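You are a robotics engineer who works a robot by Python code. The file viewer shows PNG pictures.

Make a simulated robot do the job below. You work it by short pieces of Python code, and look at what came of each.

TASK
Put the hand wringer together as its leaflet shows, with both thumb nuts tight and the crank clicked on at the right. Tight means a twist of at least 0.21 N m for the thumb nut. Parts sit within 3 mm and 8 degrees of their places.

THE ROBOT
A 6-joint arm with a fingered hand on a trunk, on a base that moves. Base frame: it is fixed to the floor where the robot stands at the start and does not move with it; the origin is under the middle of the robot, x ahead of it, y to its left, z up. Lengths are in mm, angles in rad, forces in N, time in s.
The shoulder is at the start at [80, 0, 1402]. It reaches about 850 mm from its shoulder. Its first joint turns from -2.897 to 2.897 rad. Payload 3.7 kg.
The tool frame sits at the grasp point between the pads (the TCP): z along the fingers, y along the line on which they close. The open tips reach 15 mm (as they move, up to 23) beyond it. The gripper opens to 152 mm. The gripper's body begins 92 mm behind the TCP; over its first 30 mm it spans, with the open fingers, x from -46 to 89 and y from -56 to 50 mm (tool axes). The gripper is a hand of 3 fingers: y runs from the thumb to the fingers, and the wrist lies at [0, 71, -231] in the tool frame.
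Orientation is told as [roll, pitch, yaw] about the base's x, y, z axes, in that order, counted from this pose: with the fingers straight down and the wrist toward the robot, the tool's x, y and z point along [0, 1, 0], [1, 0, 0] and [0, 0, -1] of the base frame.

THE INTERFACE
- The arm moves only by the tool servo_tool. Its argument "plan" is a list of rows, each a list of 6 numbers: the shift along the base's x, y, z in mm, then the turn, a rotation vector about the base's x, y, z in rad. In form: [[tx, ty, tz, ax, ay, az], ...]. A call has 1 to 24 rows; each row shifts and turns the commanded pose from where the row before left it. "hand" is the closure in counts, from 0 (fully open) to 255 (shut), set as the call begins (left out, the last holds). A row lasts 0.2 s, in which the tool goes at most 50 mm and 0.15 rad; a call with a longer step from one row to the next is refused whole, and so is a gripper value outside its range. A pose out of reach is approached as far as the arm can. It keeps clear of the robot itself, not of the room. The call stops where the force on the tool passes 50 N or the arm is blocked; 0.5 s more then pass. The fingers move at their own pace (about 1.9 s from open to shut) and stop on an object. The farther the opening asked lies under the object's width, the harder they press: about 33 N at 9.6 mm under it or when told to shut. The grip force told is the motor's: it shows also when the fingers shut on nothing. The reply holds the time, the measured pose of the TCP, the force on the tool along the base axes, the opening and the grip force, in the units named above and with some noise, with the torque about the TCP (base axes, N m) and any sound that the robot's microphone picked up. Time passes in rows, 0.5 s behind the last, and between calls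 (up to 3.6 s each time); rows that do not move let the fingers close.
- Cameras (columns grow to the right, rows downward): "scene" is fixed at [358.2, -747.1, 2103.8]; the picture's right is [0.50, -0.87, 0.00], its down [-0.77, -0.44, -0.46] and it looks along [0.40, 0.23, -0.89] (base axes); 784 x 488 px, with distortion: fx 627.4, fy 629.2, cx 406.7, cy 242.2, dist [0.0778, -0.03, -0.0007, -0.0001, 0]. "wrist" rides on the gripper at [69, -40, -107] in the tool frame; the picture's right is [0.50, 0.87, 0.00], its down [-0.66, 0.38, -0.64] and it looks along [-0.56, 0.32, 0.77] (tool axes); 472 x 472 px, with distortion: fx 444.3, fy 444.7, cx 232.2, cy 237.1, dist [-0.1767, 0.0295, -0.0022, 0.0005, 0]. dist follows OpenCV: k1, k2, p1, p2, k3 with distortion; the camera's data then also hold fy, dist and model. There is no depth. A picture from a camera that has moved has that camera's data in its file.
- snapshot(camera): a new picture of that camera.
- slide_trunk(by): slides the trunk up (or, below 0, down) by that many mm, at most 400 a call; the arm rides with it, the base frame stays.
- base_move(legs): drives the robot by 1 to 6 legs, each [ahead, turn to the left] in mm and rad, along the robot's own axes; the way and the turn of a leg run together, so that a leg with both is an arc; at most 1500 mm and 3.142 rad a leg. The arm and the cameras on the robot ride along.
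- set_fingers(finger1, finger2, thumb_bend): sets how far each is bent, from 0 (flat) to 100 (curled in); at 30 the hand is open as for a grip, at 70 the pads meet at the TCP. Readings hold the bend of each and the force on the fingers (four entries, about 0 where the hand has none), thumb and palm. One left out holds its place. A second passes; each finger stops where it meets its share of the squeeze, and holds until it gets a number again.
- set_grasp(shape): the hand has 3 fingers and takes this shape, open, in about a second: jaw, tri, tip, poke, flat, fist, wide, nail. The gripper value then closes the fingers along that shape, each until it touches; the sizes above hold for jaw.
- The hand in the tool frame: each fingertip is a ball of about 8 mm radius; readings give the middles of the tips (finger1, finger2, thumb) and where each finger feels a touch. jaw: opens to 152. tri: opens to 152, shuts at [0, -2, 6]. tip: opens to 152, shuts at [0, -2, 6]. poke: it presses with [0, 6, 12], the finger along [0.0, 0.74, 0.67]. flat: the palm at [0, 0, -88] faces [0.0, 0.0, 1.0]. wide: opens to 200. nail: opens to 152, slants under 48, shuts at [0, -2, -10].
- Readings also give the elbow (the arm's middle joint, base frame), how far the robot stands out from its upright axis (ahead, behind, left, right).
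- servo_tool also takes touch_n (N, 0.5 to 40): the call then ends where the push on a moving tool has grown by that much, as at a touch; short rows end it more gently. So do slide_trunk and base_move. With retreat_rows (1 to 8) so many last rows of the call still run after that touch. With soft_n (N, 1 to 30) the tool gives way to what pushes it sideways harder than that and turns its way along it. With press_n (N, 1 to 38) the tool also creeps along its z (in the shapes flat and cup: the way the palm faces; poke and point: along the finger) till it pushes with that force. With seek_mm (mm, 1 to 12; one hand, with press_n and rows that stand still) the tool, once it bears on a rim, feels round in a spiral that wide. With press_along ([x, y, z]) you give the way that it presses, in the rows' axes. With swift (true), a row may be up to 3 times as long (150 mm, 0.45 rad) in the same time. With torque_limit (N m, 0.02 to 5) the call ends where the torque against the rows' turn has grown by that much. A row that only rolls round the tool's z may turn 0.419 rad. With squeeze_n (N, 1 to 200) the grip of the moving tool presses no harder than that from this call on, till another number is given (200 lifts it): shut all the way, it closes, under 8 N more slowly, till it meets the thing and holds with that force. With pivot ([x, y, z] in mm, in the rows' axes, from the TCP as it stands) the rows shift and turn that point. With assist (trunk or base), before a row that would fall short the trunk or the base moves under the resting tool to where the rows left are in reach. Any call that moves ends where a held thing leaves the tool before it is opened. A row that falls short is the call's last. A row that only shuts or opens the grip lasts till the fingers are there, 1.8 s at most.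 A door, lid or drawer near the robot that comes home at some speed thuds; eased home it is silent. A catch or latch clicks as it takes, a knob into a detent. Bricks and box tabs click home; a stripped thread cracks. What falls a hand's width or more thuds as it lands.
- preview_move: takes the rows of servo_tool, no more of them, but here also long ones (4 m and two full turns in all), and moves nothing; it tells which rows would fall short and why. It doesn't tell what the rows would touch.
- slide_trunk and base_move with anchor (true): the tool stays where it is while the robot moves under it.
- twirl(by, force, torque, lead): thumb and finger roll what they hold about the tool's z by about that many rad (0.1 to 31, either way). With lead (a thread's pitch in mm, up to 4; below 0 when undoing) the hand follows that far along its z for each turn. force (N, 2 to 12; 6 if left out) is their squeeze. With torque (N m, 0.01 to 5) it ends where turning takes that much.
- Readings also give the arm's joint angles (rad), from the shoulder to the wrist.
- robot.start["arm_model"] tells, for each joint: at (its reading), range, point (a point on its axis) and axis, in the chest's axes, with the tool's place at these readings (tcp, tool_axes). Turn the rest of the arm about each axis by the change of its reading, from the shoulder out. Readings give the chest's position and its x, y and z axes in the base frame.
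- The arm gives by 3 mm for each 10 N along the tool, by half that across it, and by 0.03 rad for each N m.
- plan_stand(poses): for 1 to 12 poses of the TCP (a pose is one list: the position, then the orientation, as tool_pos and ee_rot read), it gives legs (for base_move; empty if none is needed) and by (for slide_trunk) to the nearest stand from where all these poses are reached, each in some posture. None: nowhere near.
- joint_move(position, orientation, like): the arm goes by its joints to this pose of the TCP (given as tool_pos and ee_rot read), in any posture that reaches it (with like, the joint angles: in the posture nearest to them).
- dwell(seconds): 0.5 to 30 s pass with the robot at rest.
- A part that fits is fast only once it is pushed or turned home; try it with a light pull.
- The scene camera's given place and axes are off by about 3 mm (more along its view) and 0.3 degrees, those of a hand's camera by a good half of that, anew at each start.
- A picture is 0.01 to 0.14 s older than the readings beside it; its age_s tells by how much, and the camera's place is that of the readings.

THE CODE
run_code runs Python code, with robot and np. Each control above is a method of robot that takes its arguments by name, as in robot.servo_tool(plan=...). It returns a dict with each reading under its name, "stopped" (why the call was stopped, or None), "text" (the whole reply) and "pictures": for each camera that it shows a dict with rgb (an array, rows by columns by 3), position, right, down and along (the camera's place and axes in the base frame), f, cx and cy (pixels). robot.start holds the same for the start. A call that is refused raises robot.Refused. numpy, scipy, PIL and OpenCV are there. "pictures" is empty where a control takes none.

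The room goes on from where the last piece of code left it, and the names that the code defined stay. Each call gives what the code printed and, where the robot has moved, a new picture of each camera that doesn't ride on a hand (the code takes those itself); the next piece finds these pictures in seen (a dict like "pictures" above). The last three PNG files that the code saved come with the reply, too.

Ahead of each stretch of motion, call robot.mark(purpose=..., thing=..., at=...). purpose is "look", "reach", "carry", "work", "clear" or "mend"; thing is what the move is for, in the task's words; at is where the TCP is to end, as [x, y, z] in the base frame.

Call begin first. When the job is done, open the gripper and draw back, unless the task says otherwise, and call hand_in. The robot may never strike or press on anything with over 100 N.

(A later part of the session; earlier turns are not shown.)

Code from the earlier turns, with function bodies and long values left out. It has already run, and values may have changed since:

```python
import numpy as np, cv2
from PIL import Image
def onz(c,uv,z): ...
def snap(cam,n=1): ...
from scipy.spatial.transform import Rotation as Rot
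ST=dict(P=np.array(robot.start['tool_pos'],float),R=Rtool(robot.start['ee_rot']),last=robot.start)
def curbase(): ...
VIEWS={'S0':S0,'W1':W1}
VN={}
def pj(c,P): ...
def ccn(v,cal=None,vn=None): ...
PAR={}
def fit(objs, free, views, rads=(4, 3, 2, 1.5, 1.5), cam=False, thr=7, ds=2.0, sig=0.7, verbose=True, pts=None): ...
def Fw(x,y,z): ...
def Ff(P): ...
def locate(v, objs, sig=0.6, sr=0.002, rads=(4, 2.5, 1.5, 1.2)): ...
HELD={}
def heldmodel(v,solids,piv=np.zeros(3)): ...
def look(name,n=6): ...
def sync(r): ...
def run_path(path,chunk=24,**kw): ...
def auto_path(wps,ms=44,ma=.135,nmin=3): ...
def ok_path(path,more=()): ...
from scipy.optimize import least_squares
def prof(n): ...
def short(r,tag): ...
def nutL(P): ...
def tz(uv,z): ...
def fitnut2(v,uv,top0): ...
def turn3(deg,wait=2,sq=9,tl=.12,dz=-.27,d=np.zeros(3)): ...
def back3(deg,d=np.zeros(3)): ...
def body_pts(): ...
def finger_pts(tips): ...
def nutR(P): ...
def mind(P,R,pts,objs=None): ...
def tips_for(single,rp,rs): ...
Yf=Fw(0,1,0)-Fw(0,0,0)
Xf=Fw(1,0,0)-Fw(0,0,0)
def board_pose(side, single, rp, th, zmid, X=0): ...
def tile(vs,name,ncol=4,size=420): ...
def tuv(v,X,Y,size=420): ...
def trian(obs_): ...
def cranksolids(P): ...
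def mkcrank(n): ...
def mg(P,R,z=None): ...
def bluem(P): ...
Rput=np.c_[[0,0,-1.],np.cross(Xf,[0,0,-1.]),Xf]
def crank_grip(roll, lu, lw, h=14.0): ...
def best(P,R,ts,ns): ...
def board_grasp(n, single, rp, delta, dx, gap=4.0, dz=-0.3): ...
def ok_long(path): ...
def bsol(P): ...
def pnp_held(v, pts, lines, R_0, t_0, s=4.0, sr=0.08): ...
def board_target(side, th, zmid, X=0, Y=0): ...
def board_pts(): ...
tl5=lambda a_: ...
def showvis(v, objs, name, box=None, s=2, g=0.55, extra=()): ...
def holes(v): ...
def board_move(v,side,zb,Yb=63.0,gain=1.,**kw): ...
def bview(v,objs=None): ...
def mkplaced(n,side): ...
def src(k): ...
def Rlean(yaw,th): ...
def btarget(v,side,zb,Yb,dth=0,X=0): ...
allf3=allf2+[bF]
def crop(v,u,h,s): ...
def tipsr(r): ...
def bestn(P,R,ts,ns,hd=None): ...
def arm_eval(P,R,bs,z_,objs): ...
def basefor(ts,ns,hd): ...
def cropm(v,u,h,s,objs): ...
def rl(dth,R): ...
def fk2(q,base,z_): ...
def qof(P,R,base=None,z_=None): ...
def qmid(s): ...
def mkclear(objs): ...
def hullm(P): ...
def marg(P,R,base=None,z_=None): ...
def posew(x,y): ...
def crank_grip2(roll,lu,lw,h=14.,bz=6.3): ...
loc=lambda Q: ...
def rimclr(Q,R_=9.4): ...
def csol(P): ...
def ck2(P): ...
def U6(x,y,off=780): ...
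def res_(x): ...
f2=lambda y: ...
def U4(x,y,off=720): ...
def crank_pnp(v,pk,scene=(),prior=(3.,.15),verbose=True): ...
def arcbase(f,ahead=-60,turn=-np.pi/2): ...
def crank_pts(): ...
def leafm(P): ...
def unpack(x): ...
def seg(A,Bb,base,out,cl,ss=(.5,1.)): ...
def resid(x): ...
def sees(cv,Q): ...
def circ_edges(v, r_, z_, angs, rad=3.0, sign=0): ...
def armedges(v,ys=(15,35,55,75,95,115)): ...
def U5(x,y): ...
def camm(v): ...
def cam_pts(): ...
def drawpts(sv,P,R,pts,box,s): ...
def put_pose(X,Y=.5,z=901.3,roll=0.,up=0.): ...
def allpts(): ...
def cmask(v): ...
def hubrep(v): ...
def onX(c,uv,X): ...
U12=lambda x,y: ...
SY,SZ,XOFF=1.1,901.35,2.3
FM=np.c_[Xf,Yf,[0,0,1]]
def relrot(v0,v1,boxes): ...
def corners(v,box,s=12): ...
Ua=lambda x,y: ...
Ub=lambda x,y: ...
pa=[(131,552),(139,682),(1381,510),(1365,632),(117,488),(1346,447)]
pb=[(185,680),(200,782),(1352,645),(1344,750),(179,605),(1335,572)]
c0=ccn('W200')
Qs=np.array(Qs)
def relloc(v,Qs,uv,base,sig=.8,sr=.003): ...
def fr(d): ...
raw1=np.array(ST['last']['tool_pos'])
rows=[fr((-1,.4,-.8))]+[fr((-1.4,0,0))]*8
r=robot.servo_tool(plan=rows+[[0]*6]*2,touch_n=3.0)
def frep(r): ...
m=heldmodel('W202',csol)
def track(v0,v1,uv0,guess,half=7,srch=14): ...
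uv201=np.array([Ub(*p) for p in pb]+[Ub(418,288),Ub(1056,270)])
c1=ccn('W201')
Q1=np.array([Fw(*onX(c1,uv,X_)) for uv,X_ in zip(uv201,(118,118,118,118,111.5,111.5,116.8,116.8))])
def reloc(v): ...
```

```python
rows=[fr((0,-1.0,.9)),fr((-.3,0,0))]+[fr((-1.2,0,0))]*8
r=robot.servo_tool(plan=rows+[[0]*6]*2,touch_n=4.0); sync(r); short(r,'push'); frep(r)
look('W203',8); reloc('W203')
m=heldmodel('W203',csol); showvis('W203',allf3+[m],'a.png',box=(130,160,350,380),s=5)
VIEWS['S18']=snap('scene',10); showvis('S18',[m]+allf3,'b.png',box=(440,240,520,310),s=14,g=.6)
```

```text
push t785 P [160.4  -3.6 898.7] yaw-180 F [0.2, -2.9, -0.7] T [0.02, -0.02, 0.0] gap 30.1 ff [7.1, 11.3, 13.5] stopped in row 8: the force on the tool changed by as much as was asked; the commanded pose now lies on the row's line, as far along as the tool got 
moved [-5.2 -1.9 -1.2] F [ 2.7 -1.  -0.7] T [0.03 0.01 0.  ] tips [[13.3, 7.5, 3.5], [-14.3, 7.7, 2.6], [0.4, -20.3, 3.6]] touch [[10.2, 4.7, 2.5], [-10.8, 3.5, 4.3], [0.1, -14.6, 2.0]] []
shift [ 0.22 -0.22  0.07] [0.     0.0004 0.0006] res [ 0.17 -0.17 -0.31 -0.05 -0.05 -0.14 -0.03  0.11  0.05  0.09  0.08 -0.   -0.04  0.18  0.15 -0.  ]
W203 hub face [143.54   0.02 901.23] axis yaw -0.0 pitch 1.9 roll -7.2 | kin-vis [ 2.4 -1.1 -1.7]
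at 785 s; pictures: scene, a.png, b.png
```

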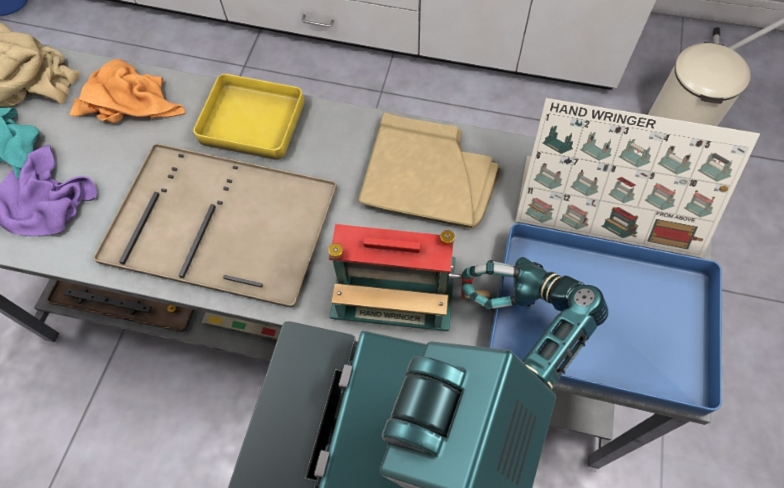

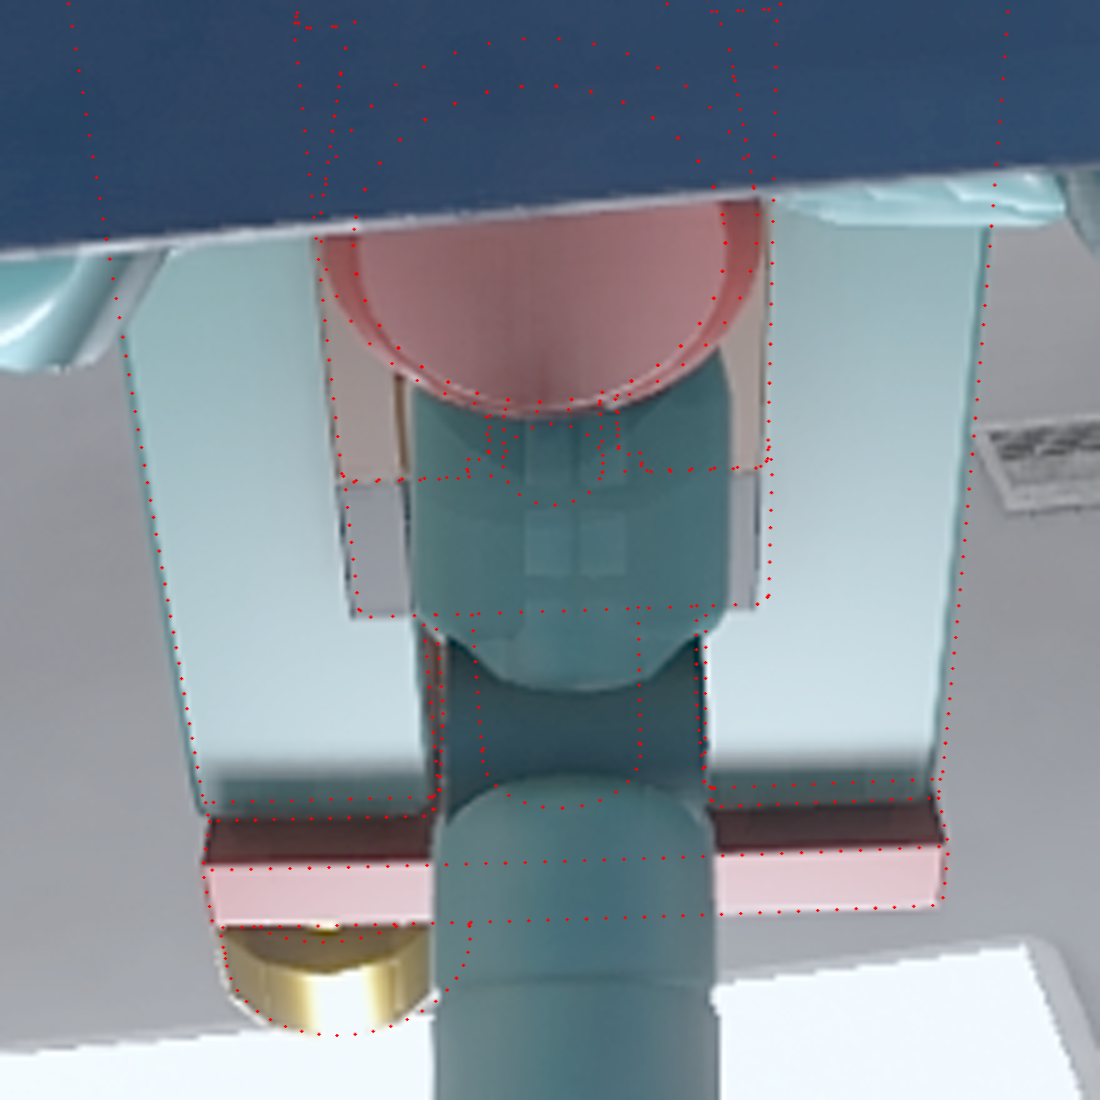

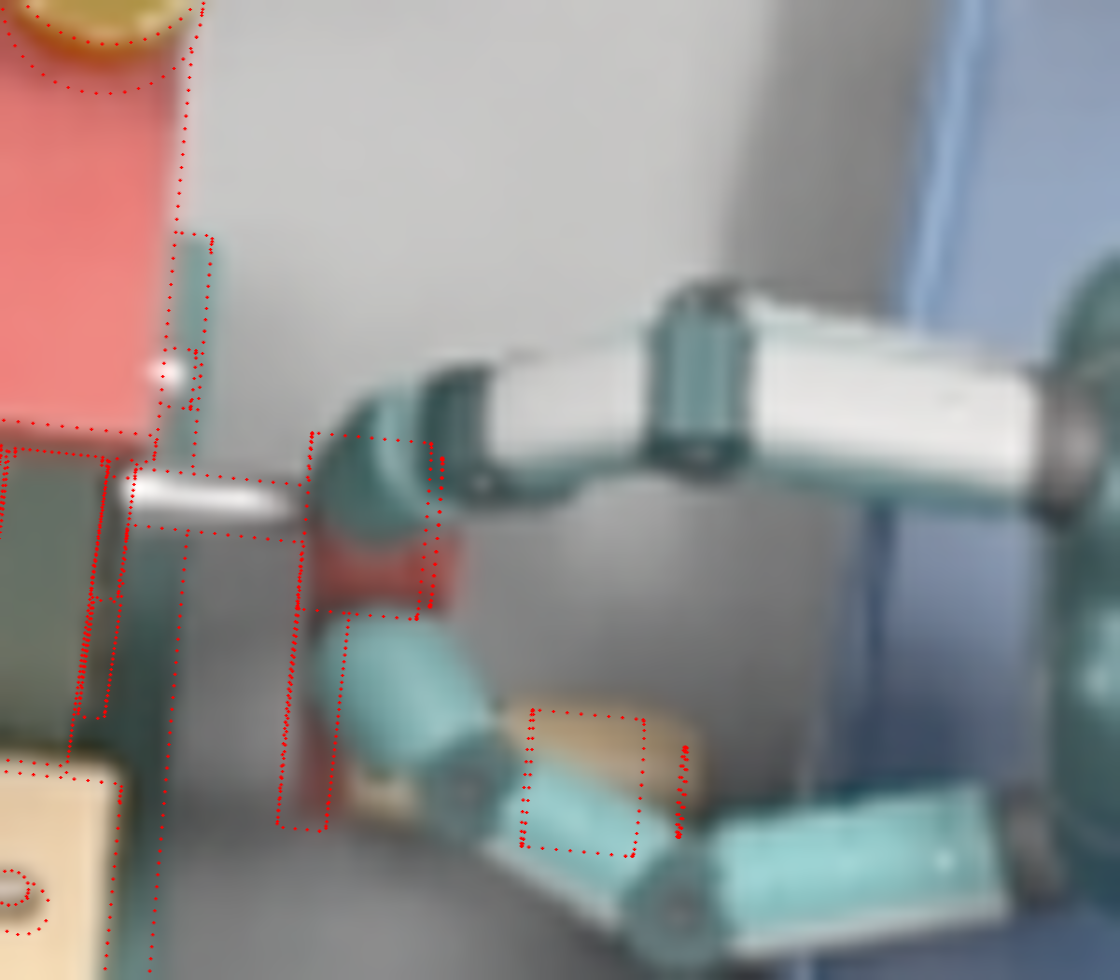

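```python
r=robot.servo_tool(plan=[[0]*6]*3,press_n=9,press_along=[float(x) for x in -Xf],seek_mm=2.5); sync(r); short(r,'seek'); frep(r); print(r['text'][-700:])
look('W204',8); 
try: reloc('W204')
except Exception as e: print(e)
m=heldmodel('W204',csol); showvis('W204',allf3+[m],'a.png',box=(110,160,370,420),s=4)
VIEWS['S19']=snap('scene',10); showvis('S19',[m]+allf3,'b.png',box=(430,240,510,310),s=14,g=.6)
```

```text
seek t790 P [144.   -0.2 901.4] yaw-180 F [0.8, -2.4, -0.9] T [0.03, 0.03, 0.01] gap 30.8 ff [7.8, 12.2, 13.8] stopped in row 3: it sank and bears again, or is held from two sides; the commanded pose is now the measured one 
moved [-21.6   1.4   1.5] F [ 3.8 -0.4  0. ] T [-0.02  0.04  0.01] tips [[13.3, 7.5, 3.5], [-15.0, 7.9, 2.8], [0.4, -20.3, 3.6]] touch [[10.2, 4.8, 2.2], [-11.4, 3.9, 3.7], [-0.3, -14.1, 2.5]] []
 [-15.0, 7.9, 2.8], [0.4, -20.3, 3.6]]
touch: [[10.2, 4.8, 2.2], [-11.4, 3.9, 3.7], [-0.3, -14.1, 2.5]]
joint angles: [-1.129, 0.414, 0.0, 1.297, 1.141, -1.548, -2.59]
elbow: [652.6, -775.7, 956.7]
joints allow a turn about the tool's z of: [1.047, -0.349]
the tool went since the first touch: [-5.6, 15.5, 1.5]
trunk travel left (down, up): [-616.0, 224.0]
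robot x, y, heading: [461.5, -678.9, -1.267]
stands out: [325.0, 268.0, 494.0, 304.0]
chest position: [461.2, -678.6, 1256.7]
chest axes: [[0.2959, -0.9552, -0.0005], [0.9552, 0.2959, -0.0002], [0.0003, -0.0004, 1.0]]
heard: snap
stopped in row 3: it sank and bears again, or is held from two sides; the commanded pose is now the measured one
shift [ 3.3  -0.24  1.54] [-0.0153 -0.0019  0.0037] res [ 2.81 -0.86 -3.53 -0.44  2.27 -1.97 -4.83 -1.41  2.53 -0.42  1.84 -0.65 -6.23  0.73  5.12  4.63]
W204 hub face [128.55   2.15 902.85] axis yaw 0.5 pitch 1.5 roll -7.5 | kin-vis [ 1.   0.  -0.5]
at 790 s; pictures: scene, a.png, b.png
```

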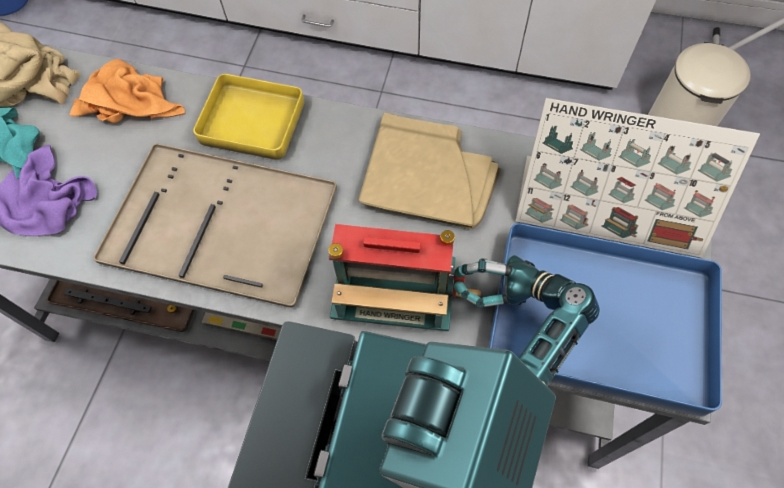

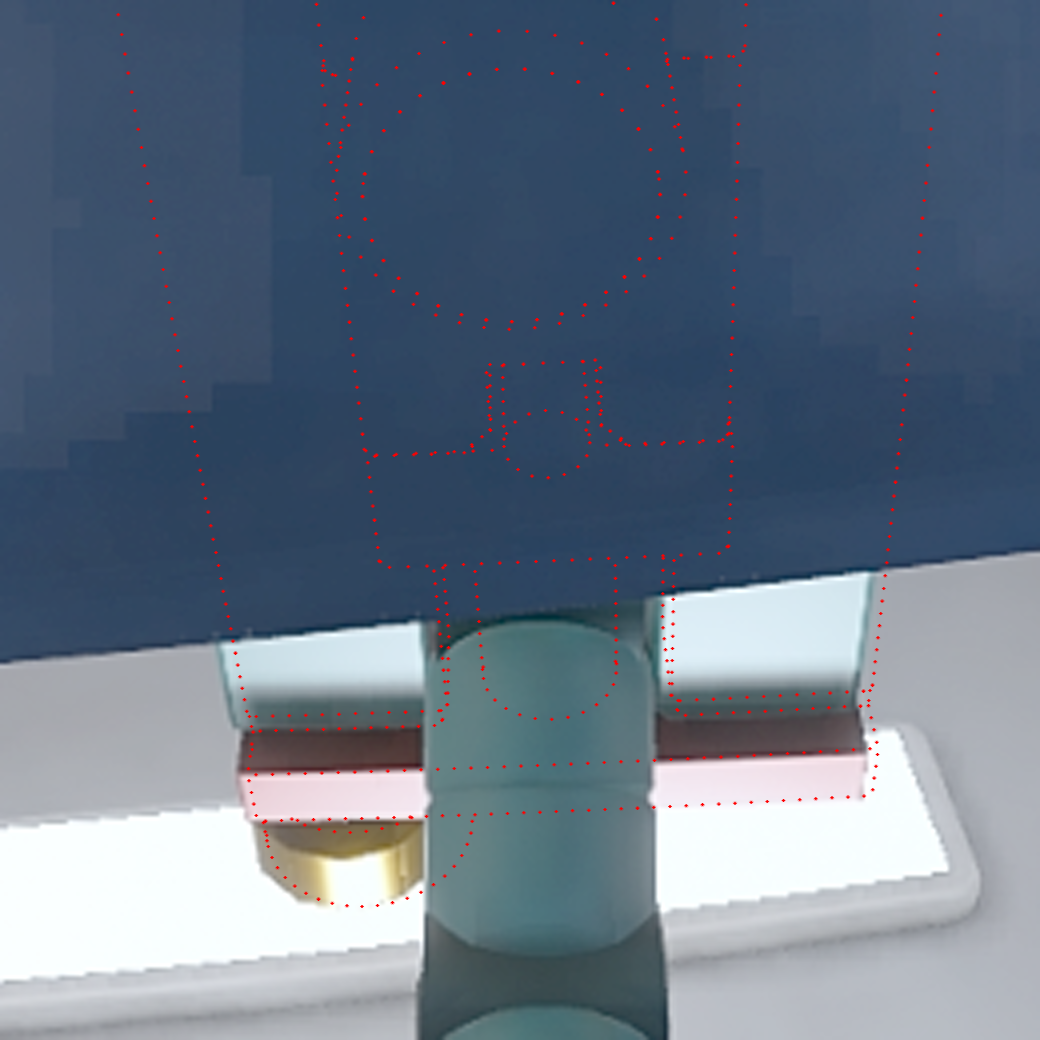

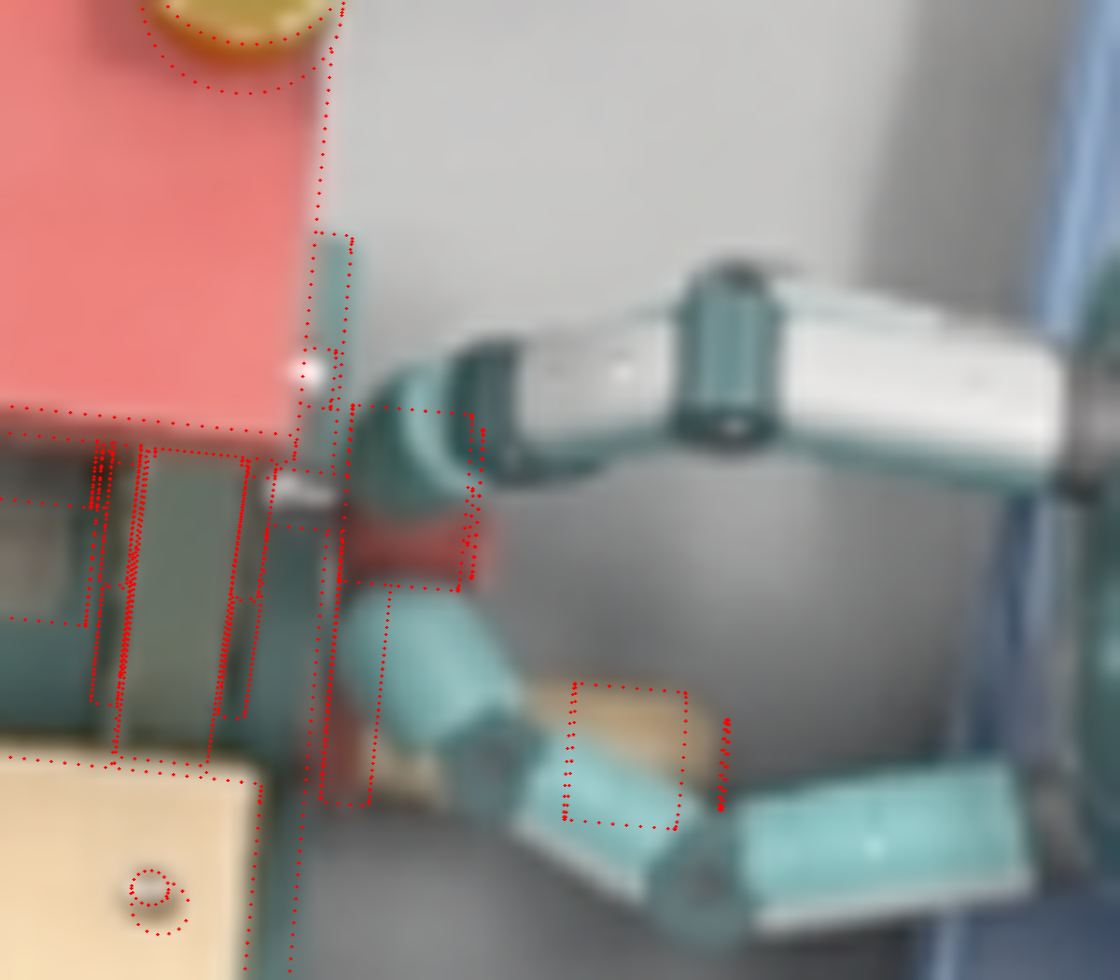

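```python
piv=ST['R']@(HELD['t']+HELD['R']@[0,0,10]); raw1=np.array(ST['last']['tool_pos'])
robot.mark(purpose='work',thing='crank',at=ST['P'].round().tolist())
rv=np.radians(7.0)/3*Xf
rows=[[*map(float,0.25*Xf),*map(float,rv)]]*3
print(robot.preview_move(plan=rows)['text'][:80])
r=robot.servo_tool(plan=rows+[[0]*6]*2,pivot=[float(x) for x in piv],torque_limit=0.45); sync(r); short(r,'turn'); frep(r)
print('roll now',np.degrees(np.arcsin((ST['R']@HELD['R'])[:,0]@Yf)).round(1))
r=robot.servo_tool(plan=[fr((1.,0,0))]*5+[[0]*6]*2,touch_n=6); sync(r); short(r,'pull'); frep(r); print(r.get('heard'))
VIEWS['S20']=snap('scene',10); 
Image.fromarray(np.hstack([showvis(v,[],None,box=(440,245,510,310),s=11,g=.6) for v in ('S19','S20')])).save('b.png')
```

```text
every row is in reach
fingertips at the last pose, as now bent (base frame): [[8
turn t791 P [144.1  -0.6 901.2] yaw-180 F [0.1, -2.1, -0.1] T [0.02, 0.09, 0.0] gap 30.4 ff [7.4, 10.9, 12.8]  
moved [ 0.2 -0.4 -0.2] F [ 2.1 -0.7 -0. ] T [-0.07  0.05  0.  ] tips [[13.3, 7.5, 3.5], [-14.5, 7.3, 3.7], [0.4, -20.3, 3.6]] touch [[9.7, 4.7, 2.9], [-11.3, 3.4, 4.3], [0.0, -14.9, 2.5]] []
roll now 0.1
pull t793 P [144.7  -1.2 900.1] yaw-174 F [-3.1, 3.1, -2.0] T [0.07, 0.02, 0.03] gap 30.3 ff [7.9, 10.3, 12.9]  
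moved [ 0.8 -1.  -1.3] F [-3.2 -0.9 -1.5] T [0.01 0.07 0.03] tips [[13.9, 7.9, 3.4], [-15.2, 7.5, 3.5], [0.4, -20.3, 3.6]] touch [[9.6, 4.6, 1.5], [-10.6, 3.9, 4.2], [-0.3, -14.3, 1.3]] []
None
at 793 s; pictures: scene, b.png
```

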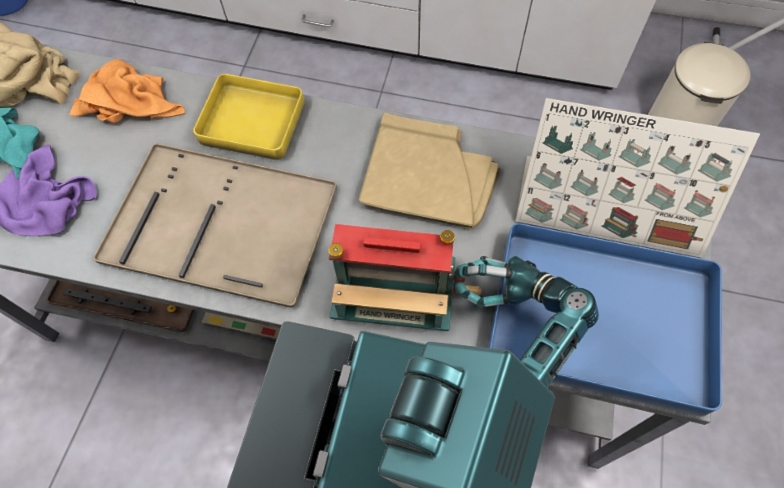

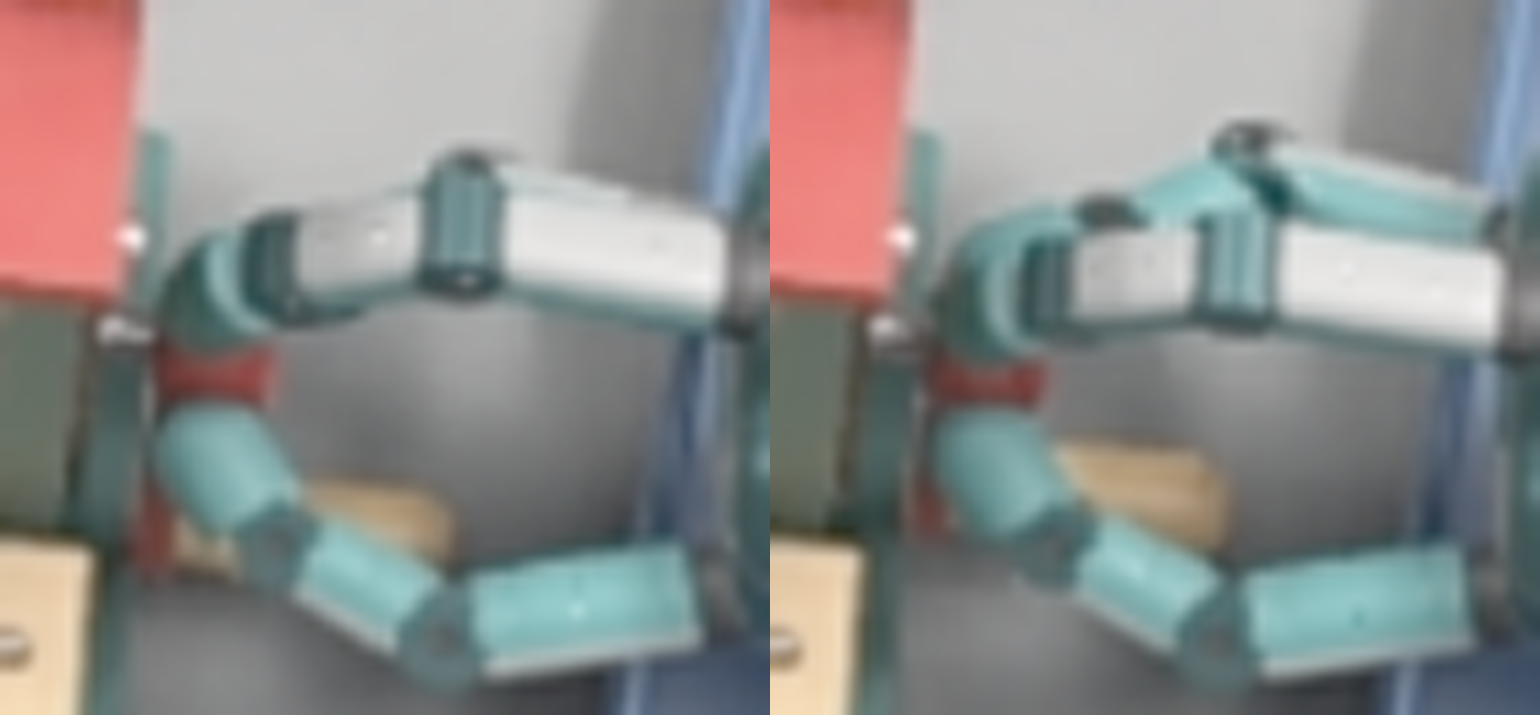

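```python
b,zc=curbase(); P0=ST['P'].copy(); Rs0=ST['R'].copy()
PAR.update(kX=130.3,kY=1.1,kZ=900.7,kro=0.)
def ckon(P): return csol(P),Rot.from_rotvec(P['kro']*Xf).as_matrix()@Rput,Fw(P['kX'],P['kY'],P['kZ'])
Rend=Rot.from_rotvec(-np.radians(14)*Yf).as_matrix()@Rot.from_rotvec(-np.radians(4)*Xf).as_matrix()@Rs0
Rmid=Rot.from_rotvec(-np.radians(4)*Yf).as_matrix()@Rs0
wps=[(P0+14*Xf+[0,0,8],Rs0),(P0+36*Xf-4*Yf+[0,0,42],Rmid),(P0+85*Xf-25*Yf+[0,0,105],Rend)]
path=auto_path(wps,ms=22,ma=.08); ob=allf3+[bluem,ckon]
hp_=lambda r_:body_pts()[:-4]+body_pts()[-2:]+cam_pts()+finger_pts([tp*[1,1,1] for tp in tipsr(r_)])
for P,R in path: print(Ff(P).round(),round(marg(P,R),2),[round(mind(P,R,hp_(r_),ob)[0]) for r_ in (31,50,84)])
assert ok_path(path)
robot.mark(purpose='clear',thing='crank',at=wps[-1][0].round().tolist())
r=robot.servo_tool(plan=[fr((-1.5,0,0.5)),[0]*6,[0]*6],hand=178); ST['last']=r; short(r,'open'); print(r['fingertips'],r.get('touch'),r.get('heard'))
sync(r)
```

```text
[150.  -0. 902.] 0.29 [2, 2, -4]
[159.  -0. 908.] 0.29 [6, 5, -5]
[169.  -1. 920.] 0.32 [11, 14, 1]
[179.  -4. 938.] 0.38 [24, 32, 18]
[190.  -8. 954.] 0.34 [40, 43, 32]
[201. -13. 970.] 0.28 [57, 57, 50]
[213. -18. 985.] 0.22 [71, 70, 68]
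[222. -22. 996.] 0.17 [81, 80, 82]
[ 228.  -24. 1002.] 0.15 [87, 87, 91]
[ 231.  -25. 1005.] 0.13 [90, 90, 94]
open t794 P [144.9  -0.6 900.8] yaw-180 F [-0.3, 0.5, 0.0] T [-0.01, 0.05, 0.02] gap 46.8 ff [0.0, 0.0, 0.0]  
[[25.6, 15.2, 5.3], [-25.3, 13.3, 4.0], [0.0, -31.3, 6.2]] None None
at 794 s; pictures: scene
```

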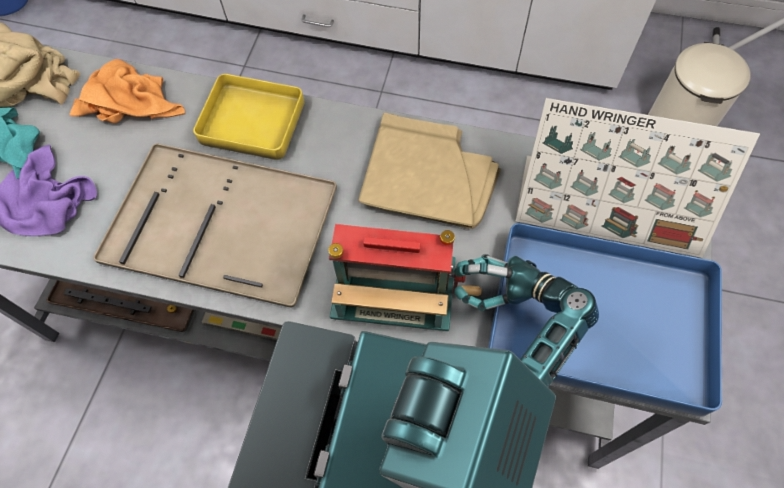

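```python
path=auto_path(wps,ms=22,ma=.08)
r=run_path(path[:4]); short(r,'back')
look('W205',8); VN['W205']=VN['W200'].copy()
if not r['stopped']:
    r=run_path(path[4:]+[path[-1]]*2,hand=0); short(r,'away')
locate('W205',allf3,sig=1.5,sr=.004,rads=(6,4,2.5,1.5,1.2))
showvis('W205',allf3+[ckon],'a.png',s=2)
VIEWS['S21']=snap('scene',12); 
Image.fromarray(np.vstack([showvis('S21',o_,None,box=(320,215,510,340),s=7,g=.8) for o_ in ([],allf3+[ckon])])).save('b.png')
```

```text
row 24 err [-0.8 -0.9  0.7] F [0.6, -0.5, -1.1] fingers [0.0, 0.1, 0.0, 0.0, 0.0, 0.0] None
back t796 P [179.   -5.4 939.1] yaw-180 F [0.6, -0.5, -1.1] T [-0.03, 0.01, -0.04] gap 45.9 ff [0.0, 0.1, 0.0]  
  row 24 err [-1.2 -0.   1.6] F [0.2, 0.3, 0.3] fingers [0.1, 0.0, 0.1, 0.1, 0.0, 0.0] None
away t797 P [ 229.3  -27.3 1006.7] yaw174 F [0.2, 0.3, 0.3] T [0.01, 0.01, 0.0] gap 151.9 ff [0.1, 0.0, 0.0]  
locate W205 812 0.43 [-1.9314  2.8612  0.1708  0.0018  0.0088 -0.0049]
at 797 s; pictures: scene, a.png, b.png
```

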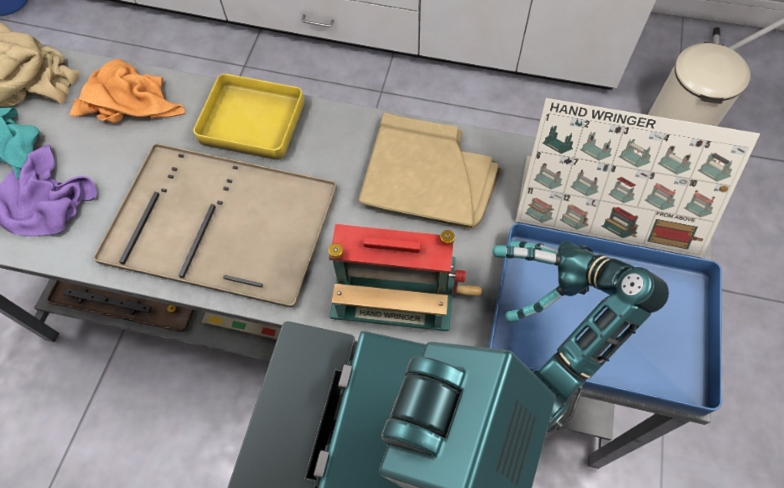

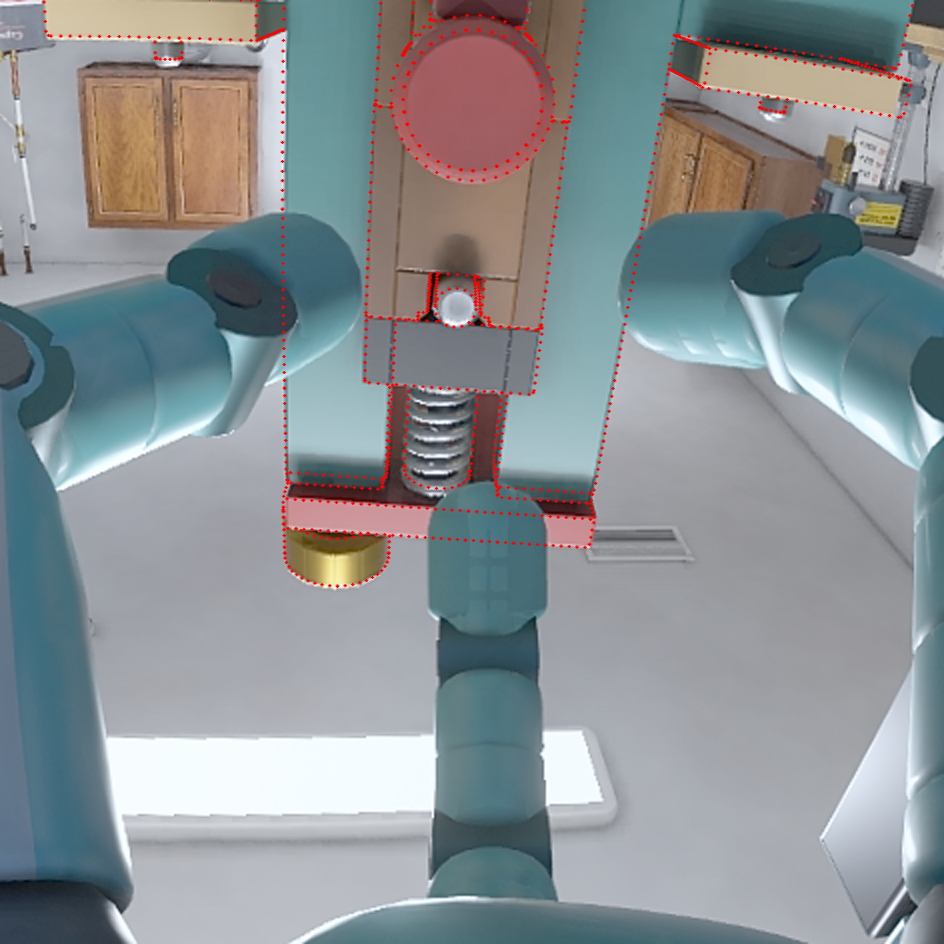

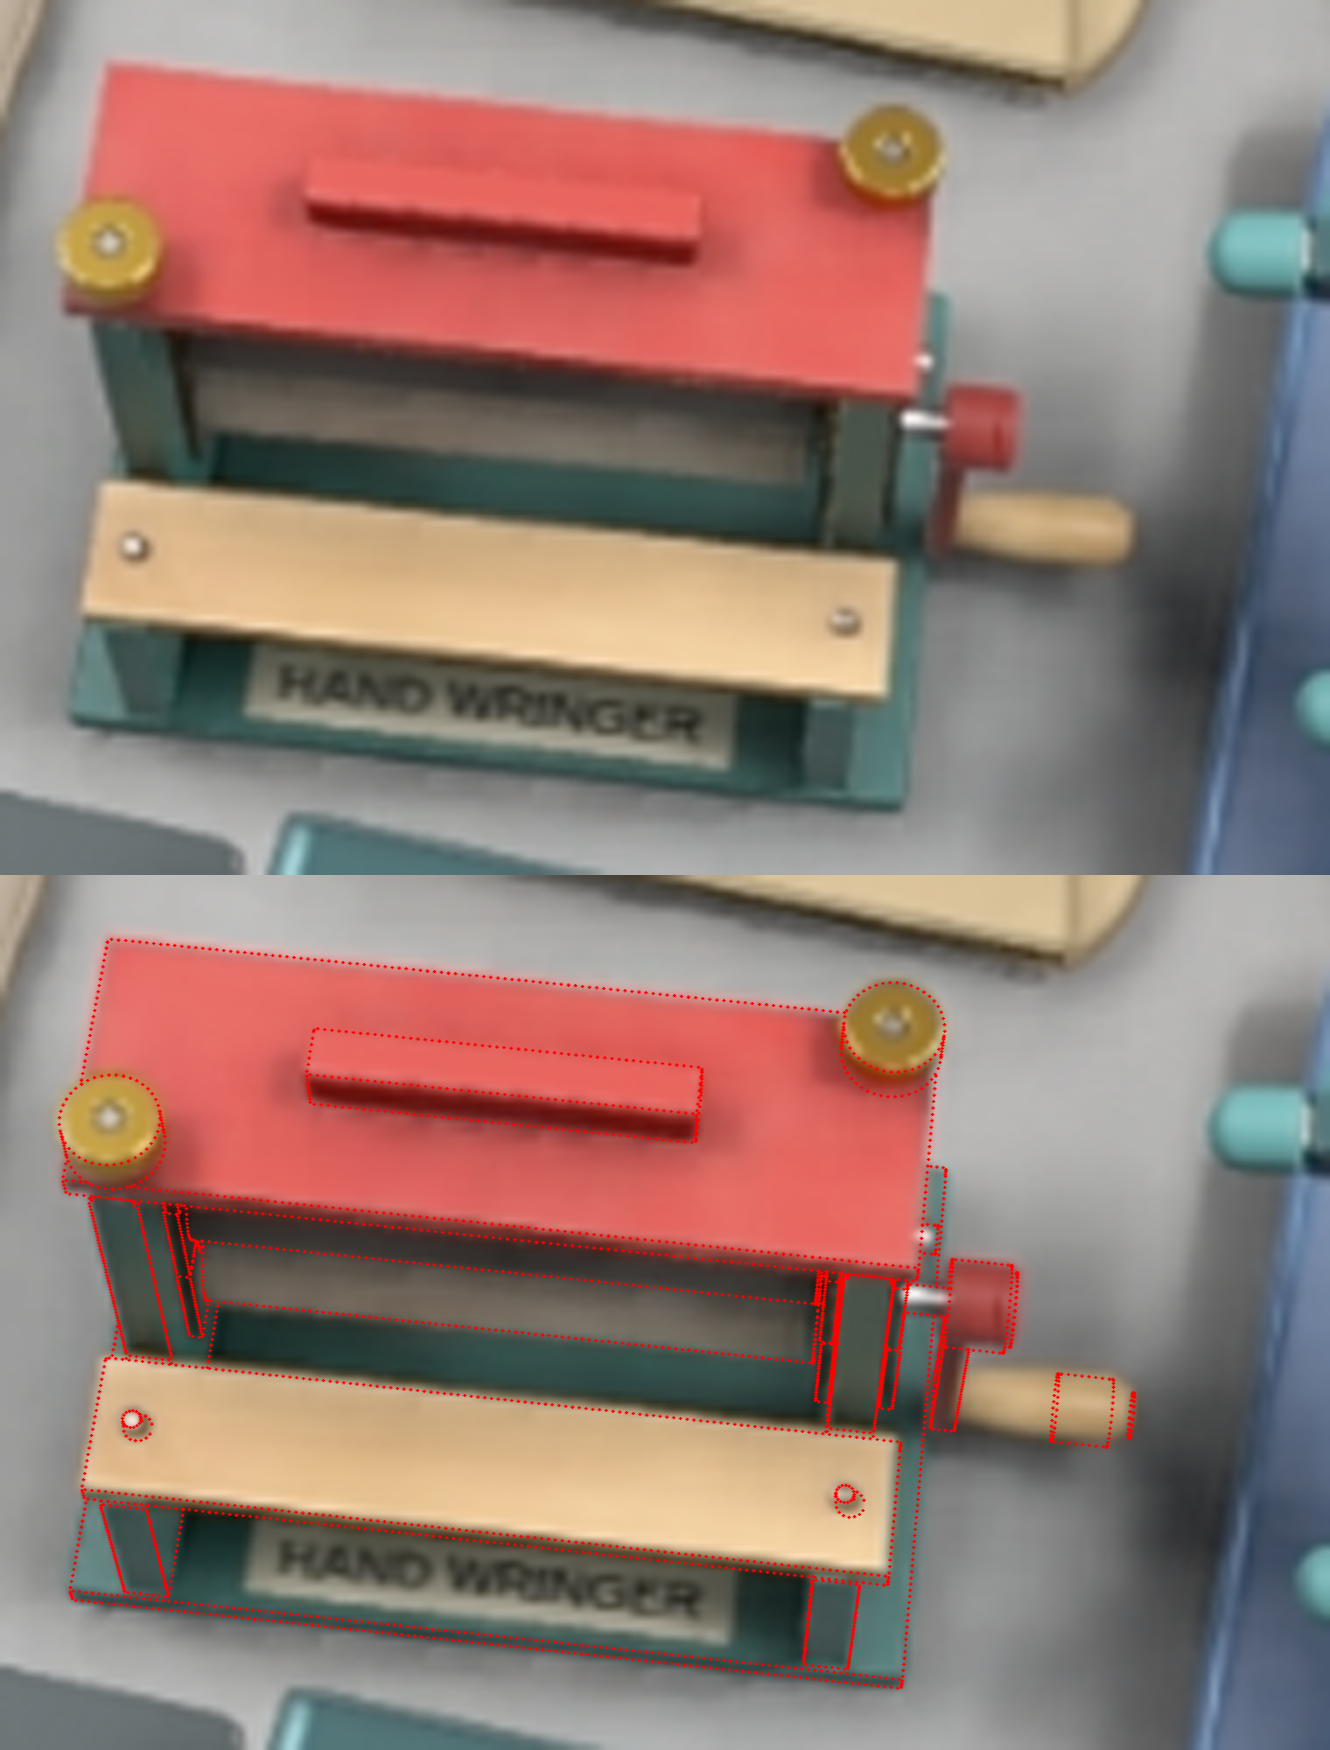

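```python
fit([(ckon,None)],{'kX':1.5,'kro':.05},['S21'],rads=(2,1.5,1.2)); print('crank roll deg',np.degrees(PAR['kro']).round(1))
A_=robot.start['pictures']['scene']['rgb']; B_=VIEWS['S21']['rgb']
Image.fromarray(cv2.resize(np.vstack([A_,B_]),None,fx=1.6,fy=1.6,interpolation=cv2.INTER_CUBIC)).save('a.png')
d_=np.abs(cv2.GaussianBlur(A_,(0,0),1).astype(int)-cv2.GaussianBlur(B_,(0,0),1).astype(int)).max(2)
Image.fromarray(cv2.resize(np.clip(d_*4,0,255).astype(np.uint8),None,fx=1.6,fy=1.6)).save('b.png')
```

```text
n 159 median|r| 0.3 kX=129.5(0.2) kro=0.0226(0.0091)
crank roll deg 1.3
at 797 s; pictures: a.png, b.png
```

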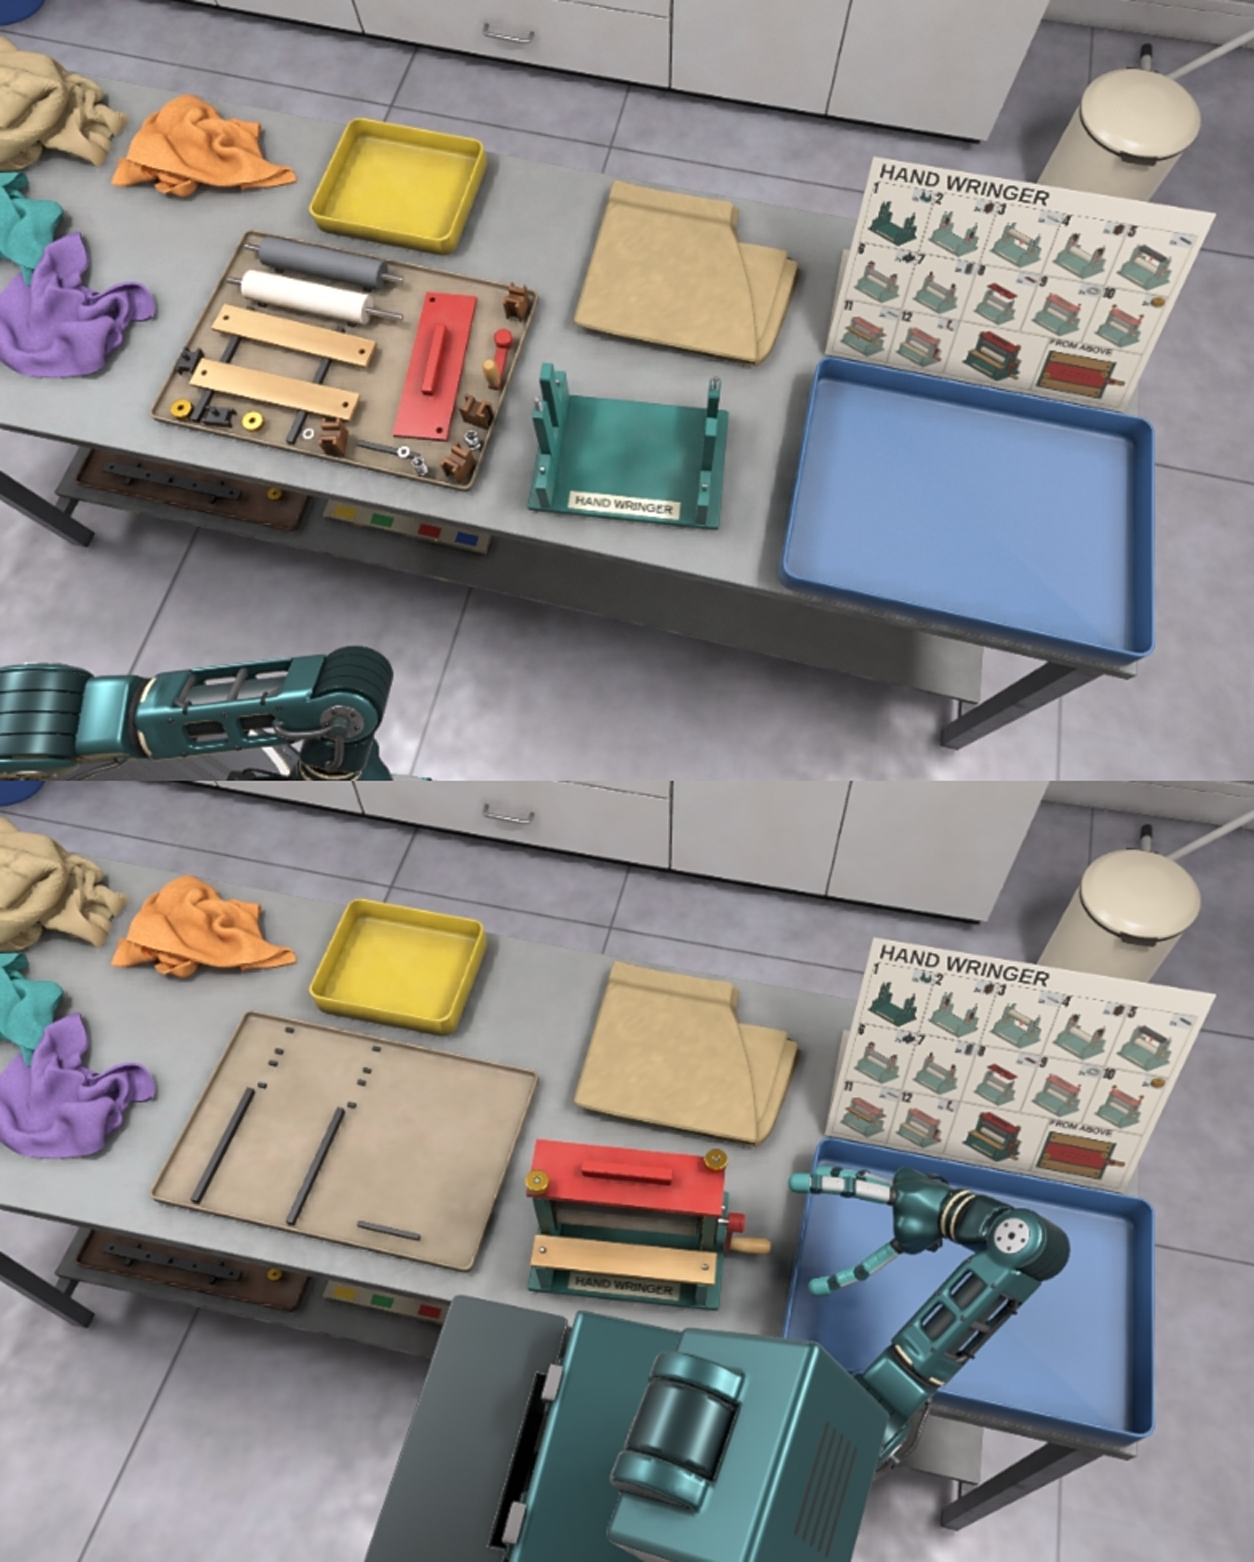

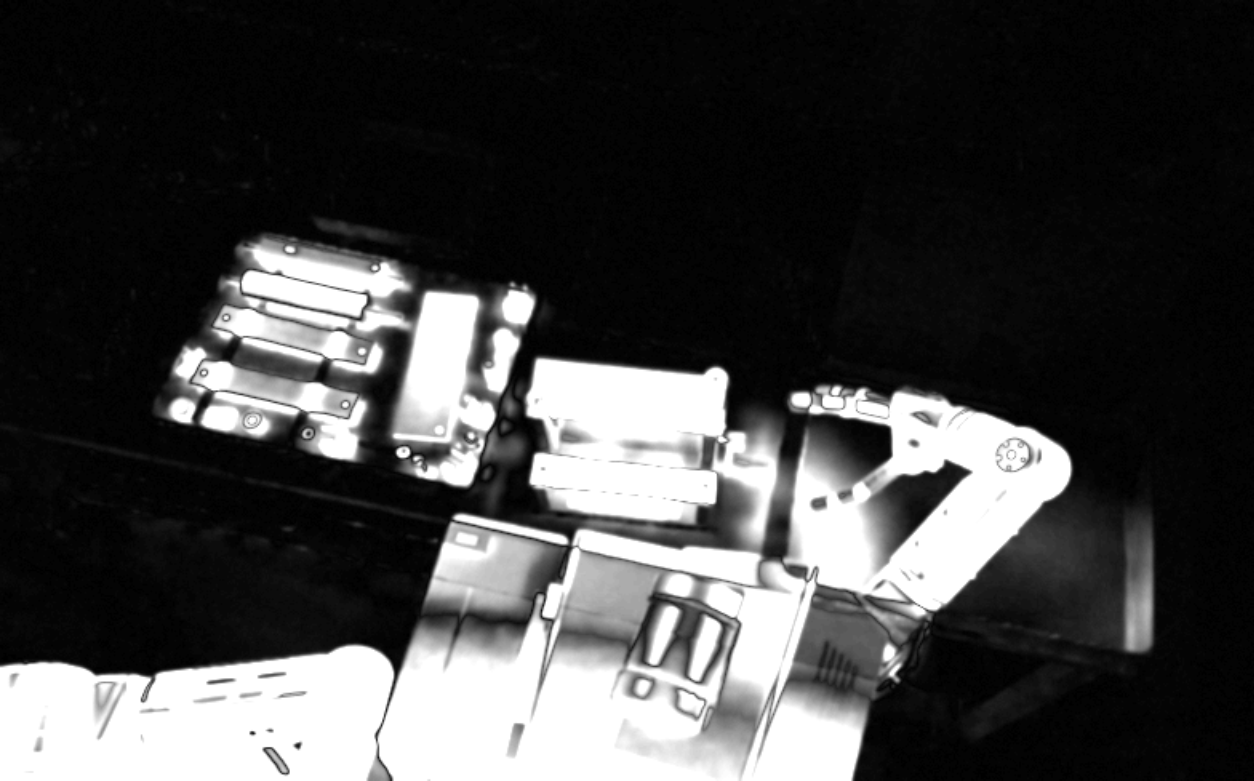

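Request:
hand_in()

```text
Handed in.
```

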